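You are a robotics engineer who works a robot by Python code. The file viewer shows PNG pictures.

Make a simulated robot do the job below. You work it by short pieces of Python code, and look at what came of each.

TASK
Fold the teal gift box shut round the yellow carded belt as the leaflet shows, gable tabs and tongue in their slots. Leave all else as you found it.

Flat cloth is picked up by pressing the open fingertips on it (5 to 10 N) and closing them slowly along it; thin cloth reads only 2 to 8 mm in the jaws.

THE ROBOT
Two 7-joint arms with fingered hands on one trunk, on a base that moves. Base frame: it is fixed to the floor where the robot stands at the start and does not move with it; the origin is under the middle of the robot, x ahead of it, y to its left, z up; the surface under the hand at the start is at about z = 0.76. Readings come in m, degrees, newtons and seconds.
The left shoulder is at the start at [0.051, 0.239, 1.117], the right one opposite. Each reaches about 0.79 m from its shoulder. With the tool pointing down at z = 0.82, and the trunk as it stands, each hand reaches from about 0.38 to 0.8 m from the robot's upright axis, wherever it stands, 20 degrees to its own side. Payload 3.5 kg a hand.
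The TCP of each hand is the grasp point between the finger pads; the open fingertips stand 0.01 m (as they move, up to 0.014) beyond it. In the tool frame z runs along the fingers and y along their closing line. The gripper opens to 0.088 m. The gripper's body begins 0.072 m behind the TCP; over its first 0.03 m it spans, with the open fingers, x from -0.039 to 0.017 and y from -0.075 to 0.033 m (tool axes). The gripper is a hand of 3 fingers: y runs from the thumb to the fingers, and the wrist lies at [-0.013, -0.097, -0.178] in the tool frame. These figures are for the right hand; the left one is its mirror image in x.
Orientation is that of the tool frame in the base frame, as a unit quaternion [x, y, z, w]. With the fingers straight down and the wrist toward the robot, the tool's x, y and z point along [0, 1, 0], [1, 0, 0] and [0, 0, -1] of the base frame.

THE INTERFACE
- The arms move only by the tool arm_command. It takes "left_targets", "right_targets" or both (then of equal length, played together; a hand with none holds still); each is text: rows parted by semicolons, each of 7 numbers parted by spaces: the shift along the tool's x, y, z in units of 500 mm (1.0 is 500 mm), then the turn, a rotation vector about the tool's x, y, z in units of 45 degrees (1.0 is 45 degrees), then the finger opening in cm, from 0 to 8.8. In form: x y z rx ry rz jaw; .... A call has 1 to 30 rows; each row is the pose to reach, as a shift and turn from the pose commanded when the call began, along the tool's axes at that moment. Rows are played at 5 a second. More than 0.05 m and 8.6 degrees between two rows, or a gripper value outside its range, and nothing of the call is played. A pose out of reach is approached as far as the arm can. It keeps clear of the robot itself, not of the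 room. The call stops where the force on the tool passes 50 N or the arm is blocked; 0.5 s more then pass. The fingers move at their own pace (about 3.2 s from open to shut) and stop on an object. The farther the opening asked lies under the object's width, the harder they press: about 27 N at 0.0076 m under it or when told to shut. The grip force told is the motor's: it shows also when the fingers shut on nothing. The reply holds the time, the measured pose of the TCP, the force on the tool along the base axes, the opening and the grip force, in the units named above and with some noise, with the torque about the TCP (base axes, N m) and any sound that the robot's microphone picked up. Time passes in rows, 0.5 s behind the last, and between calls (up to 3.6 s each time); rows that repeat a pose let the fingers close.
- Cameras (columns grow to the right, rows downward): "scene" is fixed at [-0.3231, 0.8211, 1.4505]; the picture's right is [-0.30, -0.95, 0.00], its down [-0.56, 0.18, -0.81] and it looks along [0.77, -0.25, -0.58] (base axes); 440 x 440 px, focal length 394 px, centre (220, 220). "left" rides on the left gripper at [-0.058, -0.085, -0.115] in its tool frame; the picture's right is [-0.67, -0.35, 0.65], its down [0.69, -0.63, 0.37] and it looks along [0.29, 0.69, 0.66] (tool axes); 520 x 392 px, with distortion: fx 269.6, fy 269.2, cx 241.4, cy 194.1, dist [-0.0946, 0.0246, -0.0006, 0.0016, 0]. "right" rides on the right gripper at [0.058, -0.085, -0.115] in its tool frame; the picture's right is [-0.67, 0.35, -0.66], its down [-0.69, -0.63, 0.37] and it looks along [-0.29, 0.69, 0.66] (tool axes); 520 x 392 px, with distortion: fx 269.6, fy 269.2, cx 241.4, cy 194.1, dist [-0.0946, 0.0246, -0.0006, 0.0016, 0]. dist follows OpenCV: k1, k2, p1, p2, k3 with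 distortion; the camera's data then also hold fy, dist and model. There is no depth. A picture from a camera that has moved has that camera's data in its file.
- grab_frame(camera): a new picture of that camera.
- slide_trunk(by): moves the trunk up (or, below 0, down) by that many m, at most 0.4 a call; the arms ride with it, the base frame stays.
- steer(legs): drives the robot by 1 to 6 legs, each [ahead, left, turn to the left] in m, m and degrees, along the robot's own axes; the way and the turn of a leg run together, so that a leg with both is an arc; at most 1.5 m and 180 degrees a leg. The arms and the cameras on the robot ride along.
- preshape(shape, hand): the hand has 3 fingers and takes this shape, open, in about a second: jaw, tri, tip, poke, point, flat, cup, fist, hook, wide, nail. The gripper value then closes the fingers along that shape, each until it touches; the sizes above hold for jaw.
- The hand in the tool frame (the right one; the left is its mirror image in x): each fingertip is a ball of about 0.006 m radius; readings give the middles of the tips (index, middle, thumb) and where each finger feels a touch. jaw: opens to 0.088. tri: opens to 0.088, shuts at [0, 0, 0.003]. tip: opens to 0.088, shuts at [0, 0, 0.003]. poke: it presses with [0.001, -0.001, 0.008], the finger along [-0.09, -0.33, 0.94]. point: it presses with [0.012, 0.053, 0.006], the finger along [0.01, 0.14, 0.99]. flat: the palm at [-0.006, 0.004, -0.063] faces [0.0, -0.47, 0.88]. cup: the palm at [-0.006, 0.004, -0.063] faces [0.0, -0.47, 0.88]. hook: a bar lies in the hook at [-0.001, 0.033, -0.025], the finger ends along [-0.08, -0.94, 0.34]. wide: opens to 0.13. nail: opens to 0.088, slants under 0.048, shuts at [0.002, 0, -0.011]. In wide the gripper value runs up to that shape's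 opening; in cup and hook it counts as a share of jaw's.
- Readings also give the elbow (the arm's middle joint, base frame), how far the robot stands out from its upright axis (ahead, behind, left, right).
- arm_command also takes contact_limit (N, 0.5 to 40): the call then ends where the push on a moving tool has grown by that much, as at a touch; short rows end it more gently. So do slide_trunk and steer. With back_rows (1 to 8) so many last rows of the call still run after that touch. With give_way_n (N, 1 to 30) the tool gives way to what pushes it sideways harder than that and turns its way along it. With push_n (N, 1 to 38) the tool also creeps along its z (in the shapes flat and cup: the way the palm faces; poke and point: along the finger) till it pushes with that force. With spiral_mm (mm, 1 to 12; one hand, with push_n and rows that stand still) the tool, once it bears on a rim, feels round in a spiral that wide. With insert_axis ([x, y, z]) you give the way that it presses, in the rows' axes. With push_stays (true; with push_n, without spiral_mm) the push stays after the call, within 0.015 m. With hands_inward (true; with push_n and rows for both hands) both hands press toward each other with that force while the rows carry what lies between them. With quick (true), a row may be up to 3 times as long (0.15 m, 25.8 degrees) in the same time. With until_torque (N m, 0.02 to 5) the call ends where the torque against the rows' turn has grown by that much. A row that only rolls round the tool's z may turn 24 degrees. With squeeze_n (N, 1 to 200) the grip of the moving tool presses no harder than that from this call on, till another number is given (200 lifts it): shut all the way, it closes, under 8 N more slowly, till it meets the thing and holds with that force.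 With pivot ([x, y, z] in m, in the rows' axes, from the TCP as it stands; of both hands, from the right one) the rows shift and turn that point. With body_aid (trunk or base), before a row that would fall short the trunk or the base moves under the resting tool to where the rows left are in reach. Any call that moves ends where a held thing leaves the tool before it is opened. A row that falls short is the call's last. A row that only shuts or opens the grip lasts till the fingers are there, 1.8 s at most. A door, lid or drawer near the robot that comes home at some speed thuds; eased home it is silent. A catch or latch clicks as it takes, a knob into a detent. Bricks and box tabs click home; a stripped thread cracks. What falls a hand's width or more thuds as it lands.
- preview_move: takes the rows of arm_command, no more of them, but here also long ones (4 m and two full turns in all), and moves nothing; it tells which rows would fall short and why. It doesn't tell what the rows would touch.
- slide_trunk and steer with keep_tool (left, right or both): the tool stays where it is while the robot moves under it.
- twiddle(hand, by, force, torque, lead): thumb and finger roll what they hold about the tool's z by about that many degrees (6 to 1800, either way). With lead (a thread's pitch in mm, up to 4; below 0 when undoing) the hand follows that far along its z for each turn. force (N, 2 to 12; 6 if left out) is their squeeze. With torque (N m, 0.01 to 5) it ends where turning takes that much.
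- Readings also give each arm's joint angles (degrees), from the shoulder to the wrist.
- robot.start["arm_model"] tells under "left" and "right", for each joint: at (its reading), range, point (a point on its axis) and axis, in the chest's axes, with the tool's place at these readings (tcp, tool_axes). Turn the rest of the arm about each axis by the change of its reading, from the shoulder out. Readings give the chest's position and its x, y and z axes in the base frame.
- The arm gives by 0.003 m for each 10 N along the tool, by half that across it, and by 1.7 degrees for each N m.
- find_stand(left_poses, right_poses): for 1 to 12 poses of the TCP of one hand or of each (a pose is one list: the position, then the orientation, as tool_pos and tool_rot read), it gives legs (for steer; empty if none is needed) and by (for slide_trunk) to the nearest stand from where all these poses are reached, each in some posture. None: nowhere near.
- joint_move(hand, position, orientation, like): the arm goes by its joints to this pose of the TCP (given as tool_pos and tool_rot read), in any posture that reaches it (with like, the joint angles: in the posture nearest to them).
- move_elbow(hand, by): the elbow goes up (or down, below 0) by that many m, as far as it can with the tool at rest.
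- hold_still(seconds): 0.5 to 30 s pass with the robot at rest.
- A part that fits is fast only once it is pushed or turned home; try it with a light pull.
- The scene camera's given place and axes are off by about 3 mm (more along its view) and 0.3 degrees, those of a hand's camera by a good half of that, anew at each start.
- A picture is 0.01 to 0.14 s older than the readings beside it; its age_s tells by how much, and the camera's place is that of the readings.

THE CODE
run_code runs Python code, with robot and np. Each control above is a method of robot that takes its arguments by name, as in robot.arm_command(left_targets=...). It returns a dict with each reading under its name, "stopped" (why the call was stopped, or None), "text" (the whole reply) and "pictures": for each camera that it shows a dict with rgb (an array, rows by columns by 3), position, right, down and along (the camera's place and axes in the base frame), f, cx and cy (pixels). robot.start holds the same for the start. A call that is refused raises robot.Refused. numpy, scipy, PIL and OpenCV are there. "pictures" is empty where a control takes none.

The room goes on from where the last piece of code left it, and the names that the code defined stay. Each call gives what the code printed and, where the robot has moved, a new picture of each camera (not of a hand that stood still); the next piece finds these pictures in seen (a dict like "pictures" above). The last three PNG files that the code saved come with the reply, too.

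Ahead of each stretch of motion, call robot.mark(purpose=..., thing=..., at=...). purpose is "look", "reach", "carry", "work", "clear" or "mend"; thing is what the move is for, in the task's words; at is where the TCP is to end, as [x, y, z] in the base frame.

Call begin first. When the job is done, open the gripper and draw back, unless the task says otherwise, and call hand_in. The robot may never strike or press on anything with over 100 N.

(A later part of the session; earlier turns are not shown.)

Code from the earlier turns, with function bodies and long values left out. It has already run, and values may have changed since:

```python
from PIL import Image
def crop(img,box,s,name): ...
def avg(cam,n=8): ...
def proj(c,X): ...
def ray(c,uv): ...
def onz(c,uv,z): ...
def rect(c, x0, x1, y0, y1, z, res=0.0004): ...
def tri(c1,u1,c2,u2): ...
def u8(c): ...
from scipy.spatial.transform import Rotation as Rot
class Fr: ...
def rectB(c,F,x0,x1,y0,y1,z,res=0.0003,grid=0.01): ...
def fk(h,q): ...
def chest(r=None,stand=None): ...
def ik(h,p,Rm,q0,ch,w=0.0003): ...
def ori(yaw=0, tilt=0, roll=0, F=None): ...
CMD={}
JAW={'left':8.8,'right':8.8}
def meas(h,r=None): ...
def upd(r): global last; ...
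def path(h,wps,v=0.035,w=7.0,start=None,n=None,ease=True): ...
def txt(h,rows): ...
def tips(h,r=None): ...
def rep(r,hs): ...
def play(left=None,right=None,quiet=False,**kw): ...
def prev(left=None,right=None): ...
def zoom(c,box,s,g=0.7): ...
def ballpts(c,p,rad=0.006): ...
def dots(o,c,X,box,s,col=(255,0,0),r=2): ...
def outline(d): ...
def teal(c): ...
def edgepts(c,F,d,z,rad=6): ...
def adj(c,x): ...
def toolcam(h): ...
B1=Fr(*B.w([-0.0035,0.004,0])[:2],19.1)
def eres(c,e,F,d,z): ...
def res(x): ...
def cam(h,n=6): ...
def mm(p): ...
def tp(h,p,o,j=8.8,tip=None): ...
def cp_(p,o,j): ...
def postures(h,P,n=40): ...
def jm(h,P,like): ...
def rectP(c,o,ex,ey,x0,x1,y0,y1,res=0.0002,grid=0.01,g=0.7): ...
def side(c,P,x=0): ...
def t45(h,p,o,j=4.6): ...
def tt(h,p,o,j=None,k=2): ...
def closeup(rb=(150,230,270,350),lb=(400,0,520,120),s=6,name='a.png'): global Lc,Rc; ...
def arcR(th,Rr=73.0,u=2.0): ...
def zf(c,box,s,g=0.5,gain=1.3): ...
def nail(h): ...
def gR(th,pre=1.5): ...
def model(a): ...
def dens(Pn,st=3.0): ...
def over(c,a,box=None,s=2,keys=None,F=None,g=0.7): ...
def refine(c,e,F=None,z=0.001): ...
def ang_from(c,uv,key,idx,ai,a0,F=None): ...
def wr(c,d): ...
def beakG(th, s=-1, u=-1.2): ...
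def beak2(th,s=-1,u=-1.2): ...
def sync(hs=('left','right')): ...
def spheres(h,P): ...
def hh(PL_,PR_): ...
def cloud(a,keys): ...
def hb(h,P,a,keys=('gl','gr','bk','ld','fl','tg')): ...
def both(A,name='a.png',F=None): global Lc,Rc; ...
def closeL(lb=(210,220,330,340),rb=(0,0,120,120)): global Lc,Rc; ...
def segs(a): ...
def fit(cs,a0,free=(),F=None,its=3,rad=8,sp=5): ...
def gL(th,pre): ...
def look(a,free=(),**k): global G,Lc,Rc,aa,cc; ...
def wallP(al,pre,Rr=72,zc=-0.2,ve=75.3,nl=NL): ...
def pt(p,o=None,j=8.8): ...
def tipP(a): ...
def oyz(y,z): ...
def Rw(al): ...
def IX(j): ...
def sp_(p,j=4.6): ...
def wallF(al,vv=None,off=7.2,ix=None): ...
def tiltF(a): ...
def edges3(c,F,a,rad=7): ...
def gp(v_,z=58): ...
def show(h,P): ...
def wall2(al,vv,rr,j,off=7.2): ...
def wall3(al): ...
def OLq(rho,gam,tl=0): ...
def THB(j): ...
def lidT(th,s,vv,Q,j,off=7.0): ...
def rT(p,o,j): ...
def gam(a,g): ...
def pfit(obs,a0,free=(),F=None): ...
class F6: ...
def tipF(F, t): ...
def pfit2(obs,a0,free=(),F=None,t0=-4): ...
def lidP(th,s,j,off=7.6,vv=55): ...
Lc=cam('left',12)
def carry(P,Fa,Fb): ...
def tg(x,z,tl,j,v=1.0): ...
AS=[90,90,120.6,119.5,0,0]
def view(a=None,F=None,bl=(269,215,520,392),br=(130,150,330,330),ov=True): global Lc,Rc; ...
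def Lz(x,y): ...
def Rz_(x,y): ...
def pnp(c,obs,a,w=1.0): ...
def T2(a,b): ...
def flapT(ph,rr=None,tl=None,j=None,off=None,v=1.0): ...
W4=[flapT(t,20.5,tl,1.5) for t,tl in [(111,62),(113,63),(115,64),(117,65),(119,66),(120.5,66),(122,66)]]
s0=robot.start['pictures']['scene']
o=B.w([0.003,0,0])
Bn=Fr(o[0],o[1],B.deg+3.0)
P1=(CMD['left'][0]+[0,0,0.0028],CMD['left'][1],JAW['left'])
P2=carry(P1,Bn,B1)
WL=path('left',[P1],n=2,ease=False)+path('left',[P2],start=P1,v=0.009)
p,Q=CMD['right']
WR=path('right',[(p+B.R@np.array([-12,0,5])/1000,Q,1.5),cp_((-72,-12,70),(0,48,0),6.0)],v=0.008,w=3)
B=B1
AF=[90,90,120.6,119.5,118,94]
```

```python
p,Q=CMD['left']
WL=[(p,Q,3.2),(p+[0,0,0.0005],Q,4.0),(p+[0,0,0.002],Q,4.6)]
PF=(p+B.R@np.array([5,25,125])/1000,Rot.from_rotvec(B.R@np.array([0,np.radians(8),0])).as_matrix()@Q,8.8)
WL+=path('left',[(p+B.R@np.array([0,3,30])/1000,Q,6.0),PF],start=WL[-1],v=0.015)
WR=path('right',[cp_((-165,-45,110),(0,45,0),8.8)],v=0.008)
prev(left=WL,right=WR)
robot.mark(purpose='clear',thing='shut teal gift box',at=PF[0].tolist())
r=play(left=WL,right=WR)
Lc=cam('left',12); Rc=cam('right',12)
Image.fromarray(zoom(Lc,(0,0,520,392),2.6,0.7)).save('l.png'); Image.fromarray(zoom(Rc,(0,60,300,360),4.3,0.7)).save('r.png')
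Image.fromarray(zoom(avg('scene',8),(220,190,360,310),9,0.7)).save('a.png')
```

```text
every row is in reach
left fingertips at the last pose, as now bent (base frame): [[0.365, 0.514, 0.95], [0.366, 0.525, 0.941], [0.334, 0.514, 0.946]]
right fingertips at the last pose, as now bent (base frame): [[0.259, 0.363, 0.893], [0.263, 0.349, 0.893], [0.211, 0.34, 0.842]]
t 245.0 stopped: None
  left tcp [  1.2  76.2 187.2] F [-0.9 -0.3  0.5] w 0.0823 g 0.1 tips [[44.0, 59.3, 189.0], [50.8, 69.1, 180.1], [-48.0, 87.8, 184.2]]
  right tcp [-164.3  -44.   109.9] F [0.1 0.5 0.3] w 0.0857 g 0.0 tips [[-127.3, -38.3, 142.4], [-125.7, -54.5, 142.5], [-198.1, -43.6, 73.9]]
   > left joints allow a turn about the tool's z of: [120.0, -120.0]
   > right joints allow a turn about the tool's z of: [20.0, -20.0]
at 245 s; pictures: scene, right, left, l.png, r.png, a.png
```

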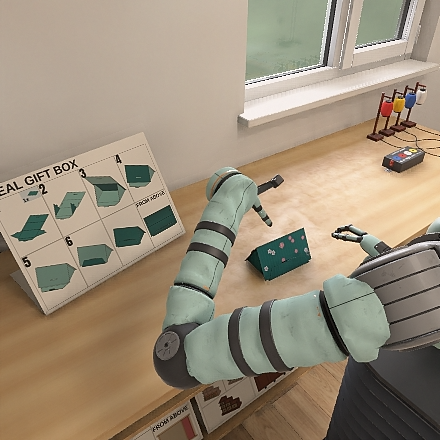

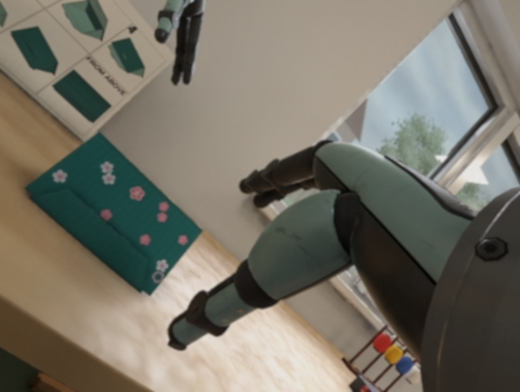

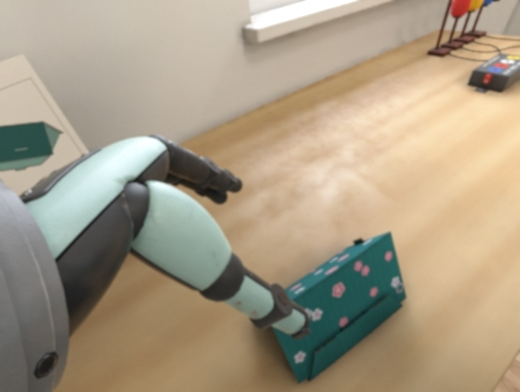

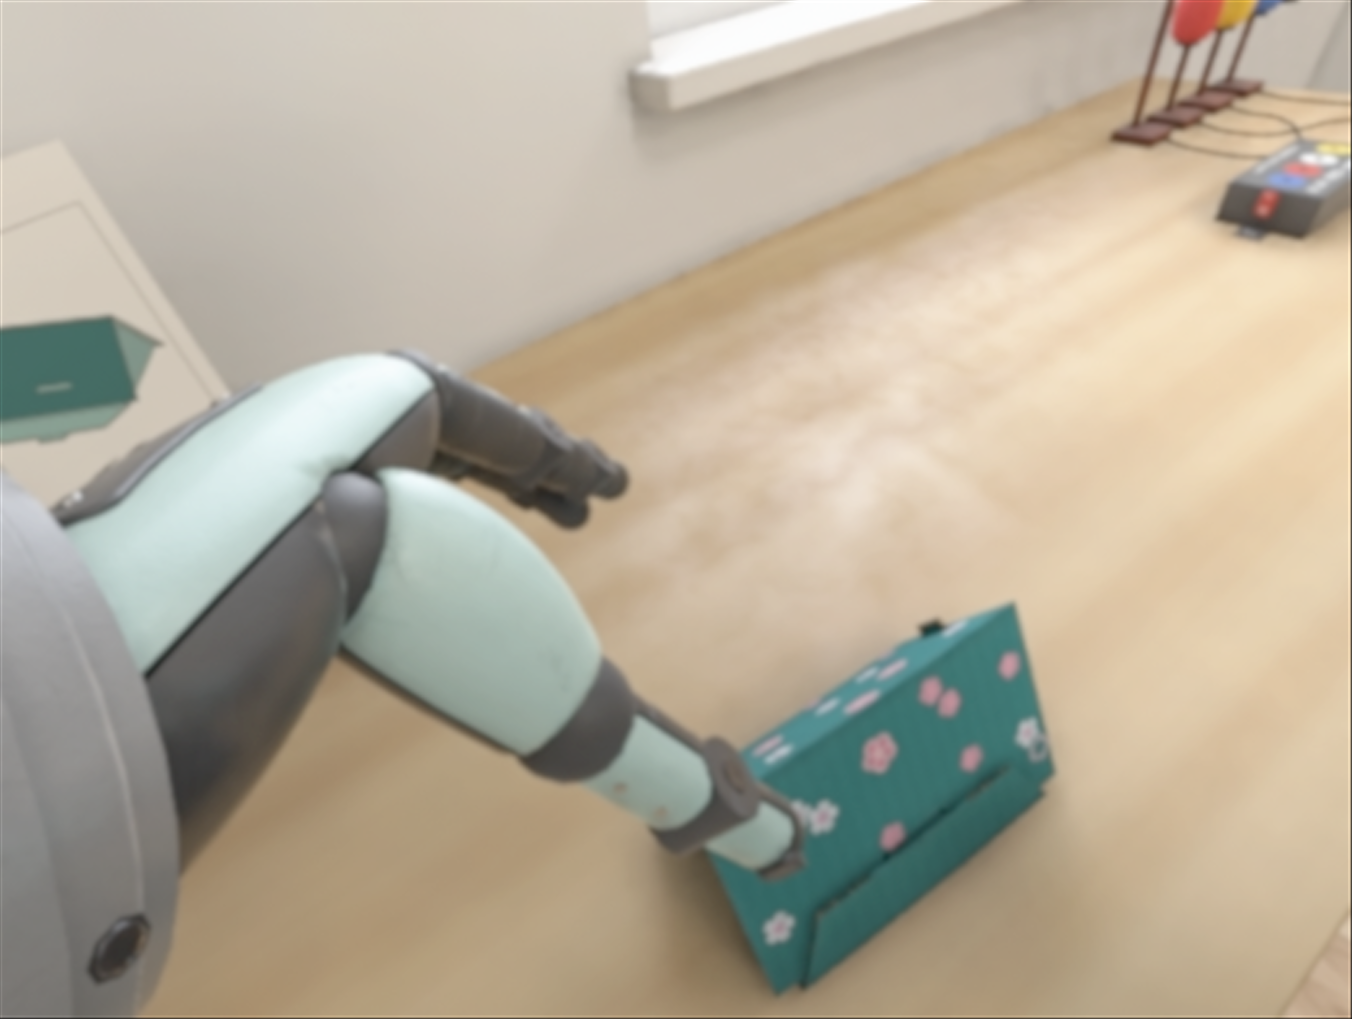

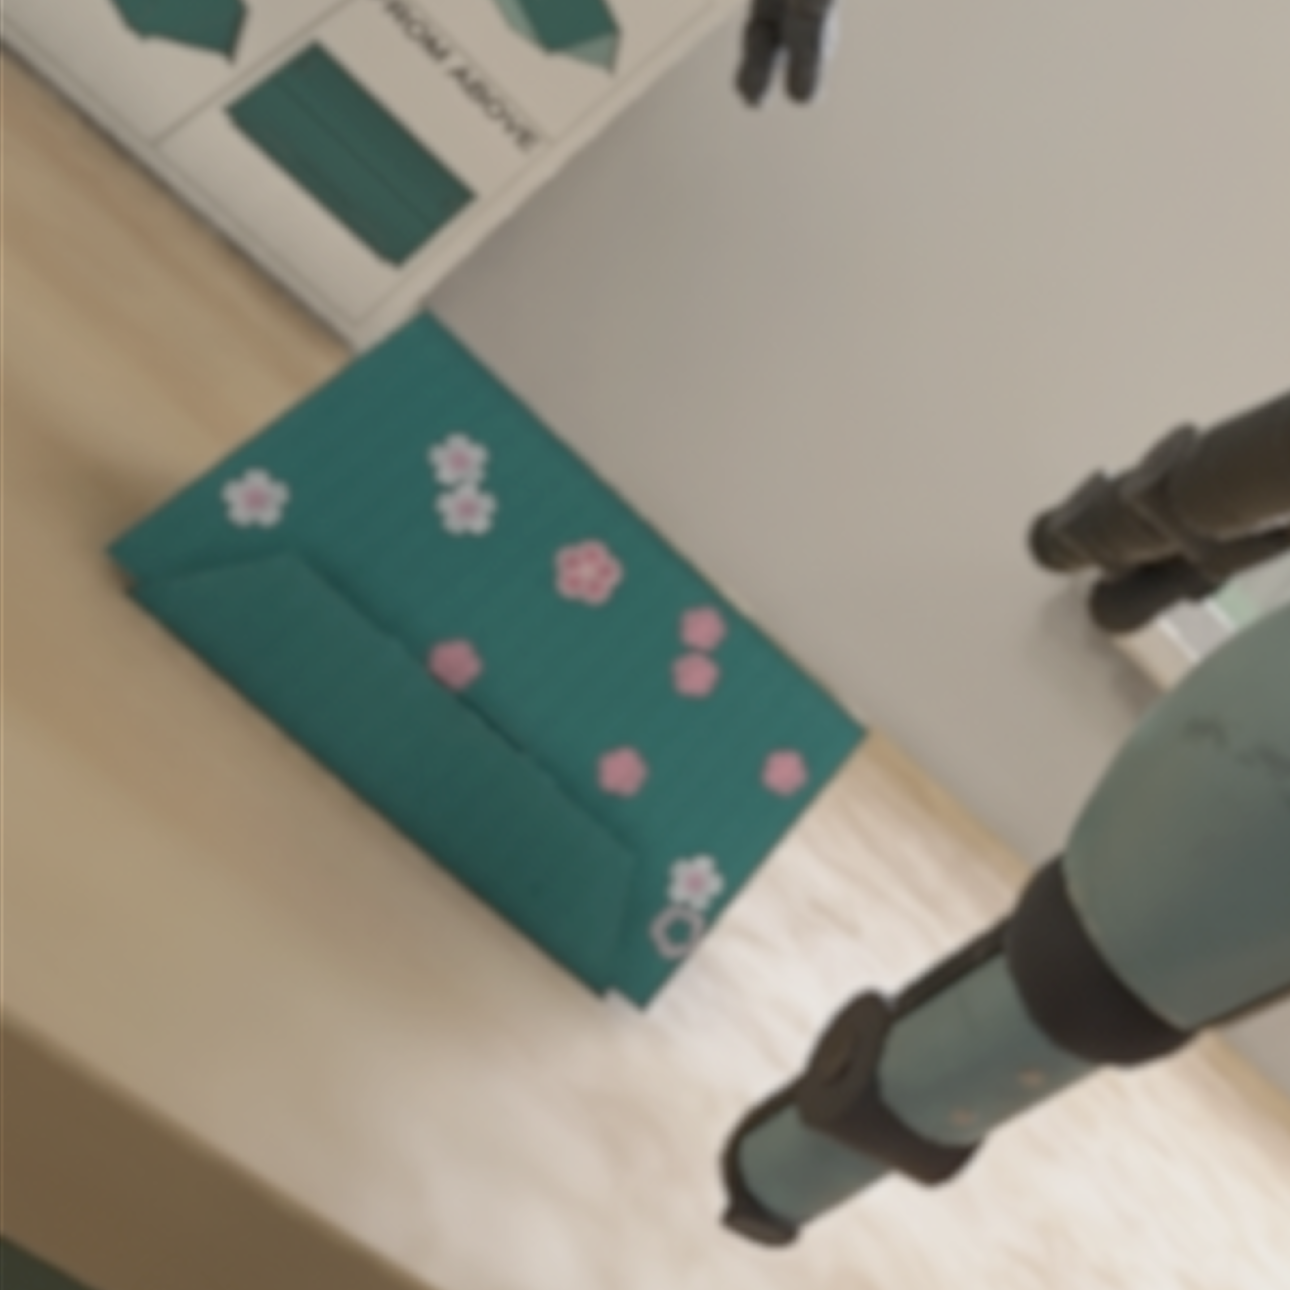

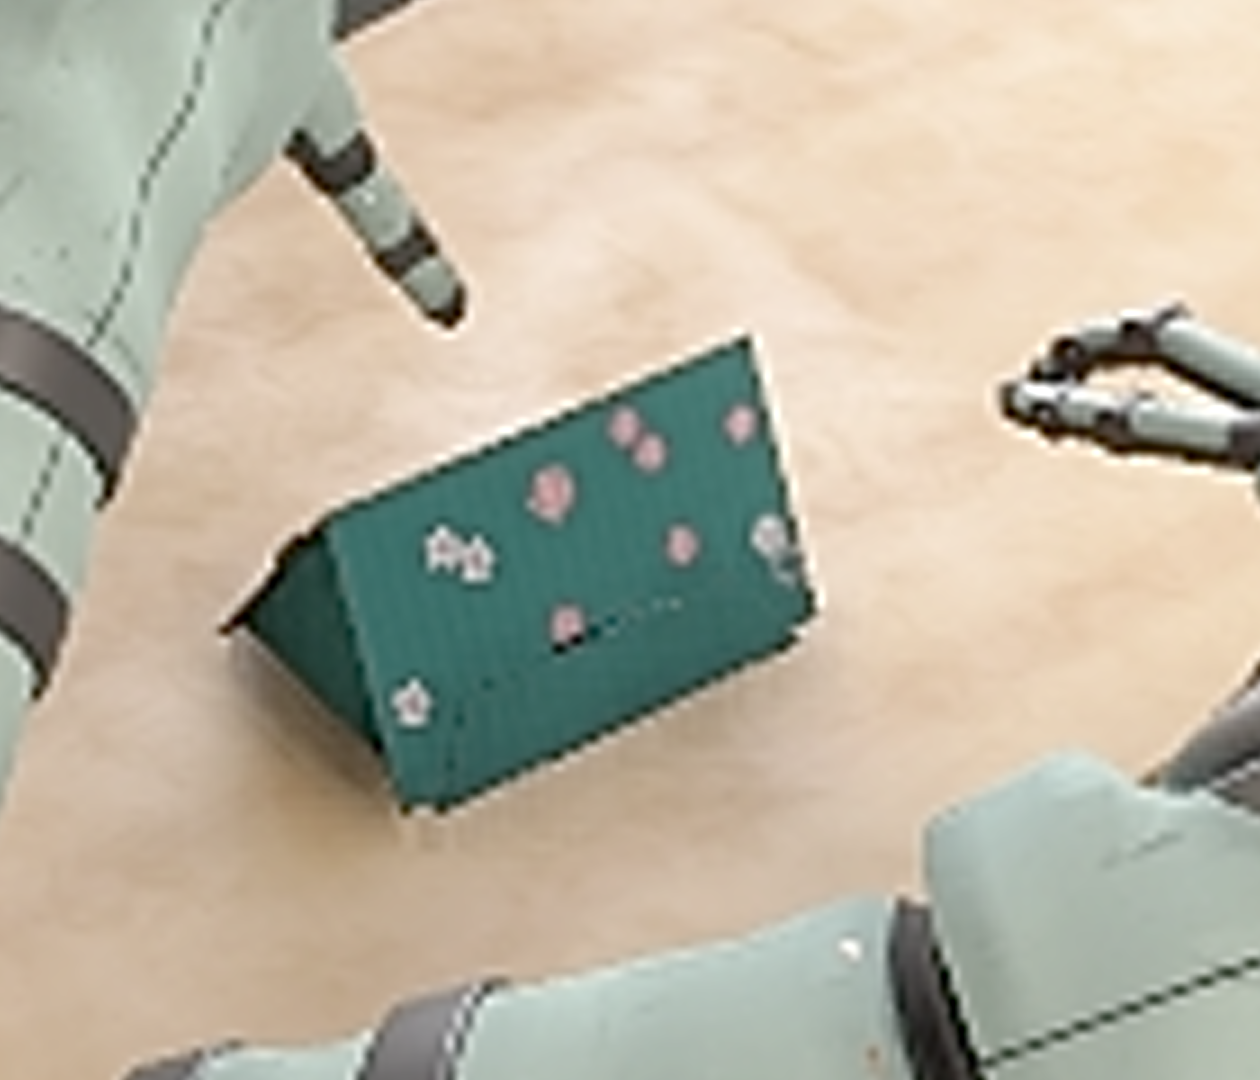

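```python
r=robot.hold_still(seconds=3); print([l for l in r['text'].split('\n') if 'heard' in l or 'touch' in l])
L2=cam('left',12)
Image.fromarray(np.hstack([zoom(Lc,(265,220,420,390),4.3,0.7),zoom(L2,(265,220,420,390),4.3,0.7)])).save('l.png')
Image.fromarray(np.hstack([zoom(s0,(0,0,440,440),1.6,1),zoom(avg('scene',4),(0,0,440,440),1.6,1)])).save('a.png')
G0,a0=pfit([(L2,'bk',1,(1014,602)),(L2,'ld',1,(1056,774)),(L2,'ld',2,(777,996)),(Rc,'bk',2,(427/4.3*2.6,(60+310/4.3)*2.6)),(Rc,'bk',1,(868/4.3*2.6,(60+735/4.3)*2.6)),(Rc,'ld',2,(106/4.3*2.6,(60+550/4.3)*2.6)),(Rc,'ld',1,(643/4.3*2.6,(60+1010/4.3)*2.6))],AF,(3,))
```

```text
[]
[ -6.6   1.3  -4.7 119.4] [ 0.6 -0.6  0.5 -0.8  0.4 -1.2 -0.3 -1.   0.5 -0.8 -1.  -1.  -0.1  0.6]
at 248 s; pictures: scene, l.png, a.png
```

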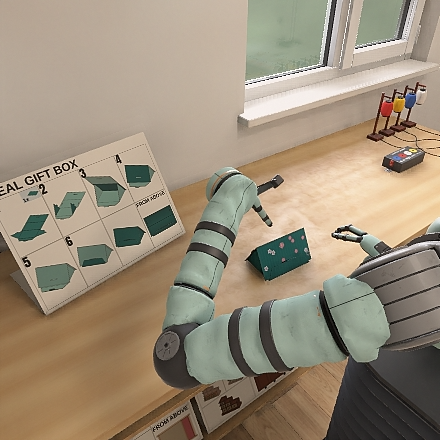

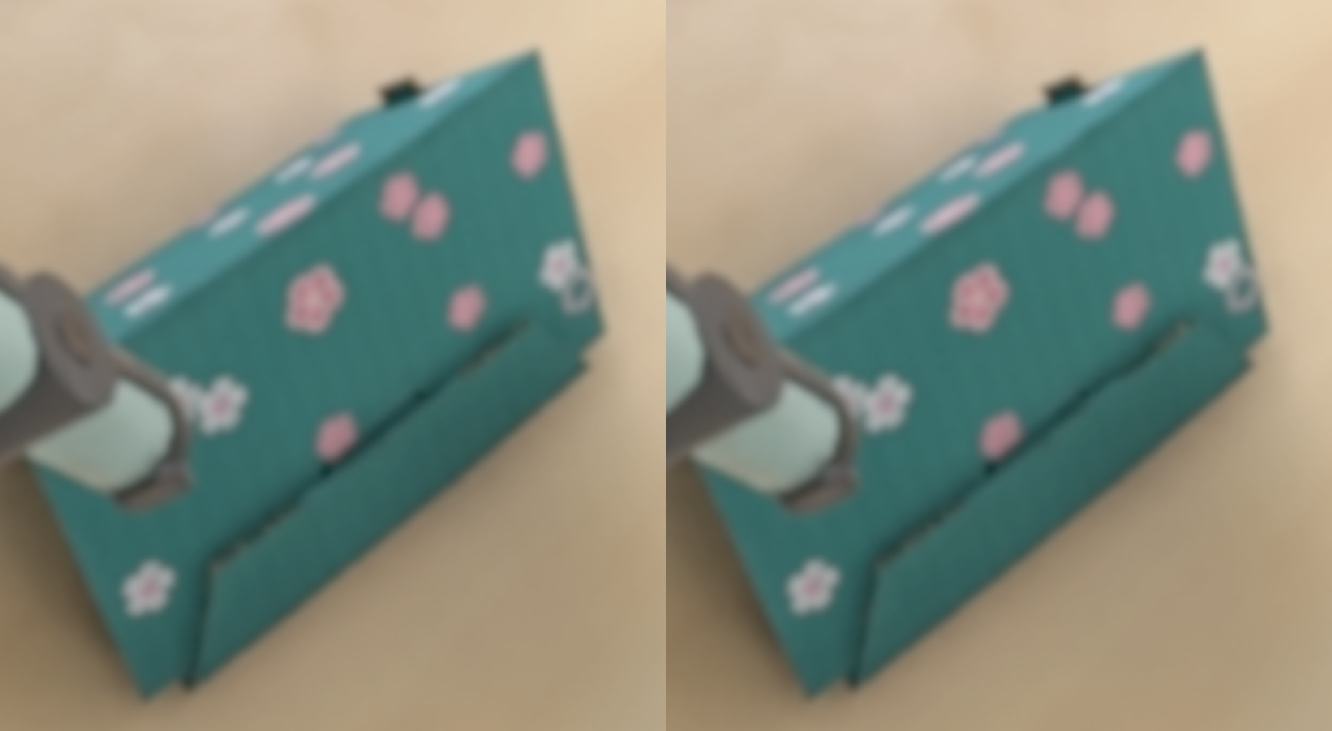

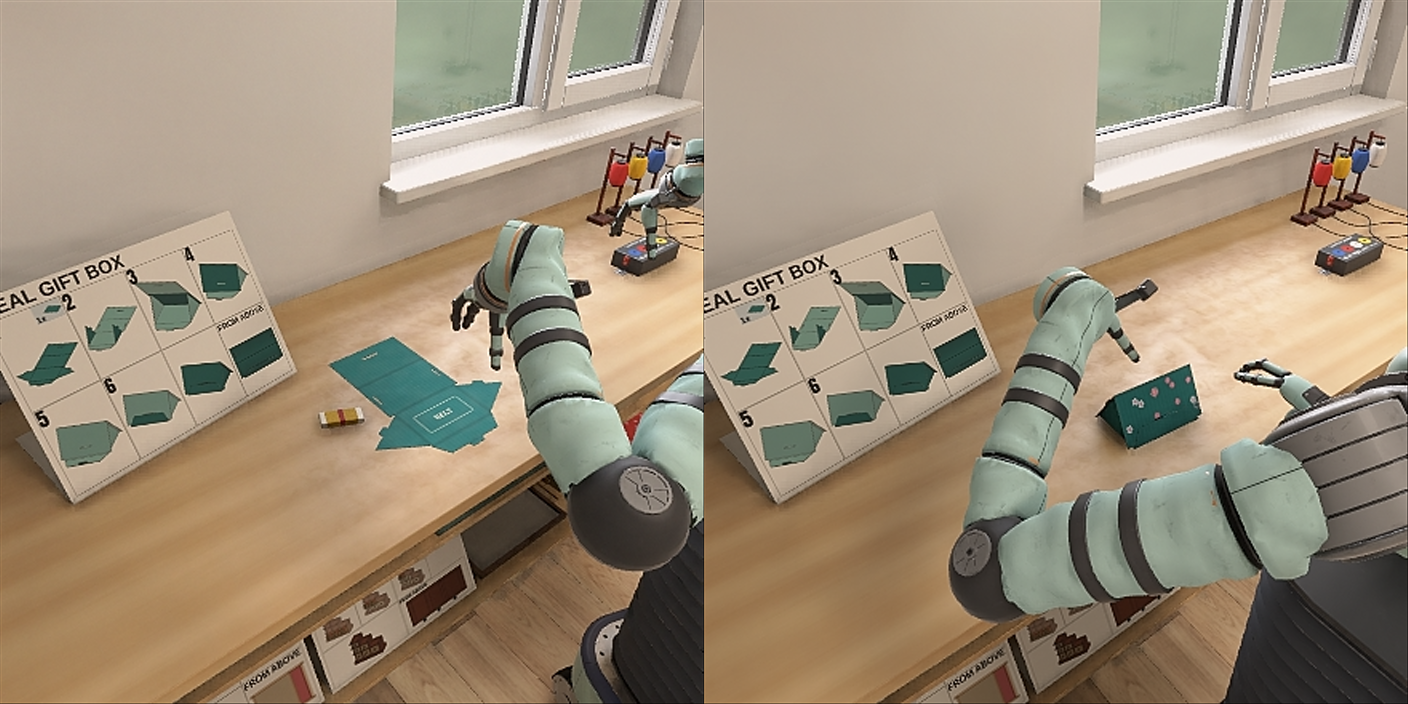

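Request:
hand_in()

```text
Handed in.
```

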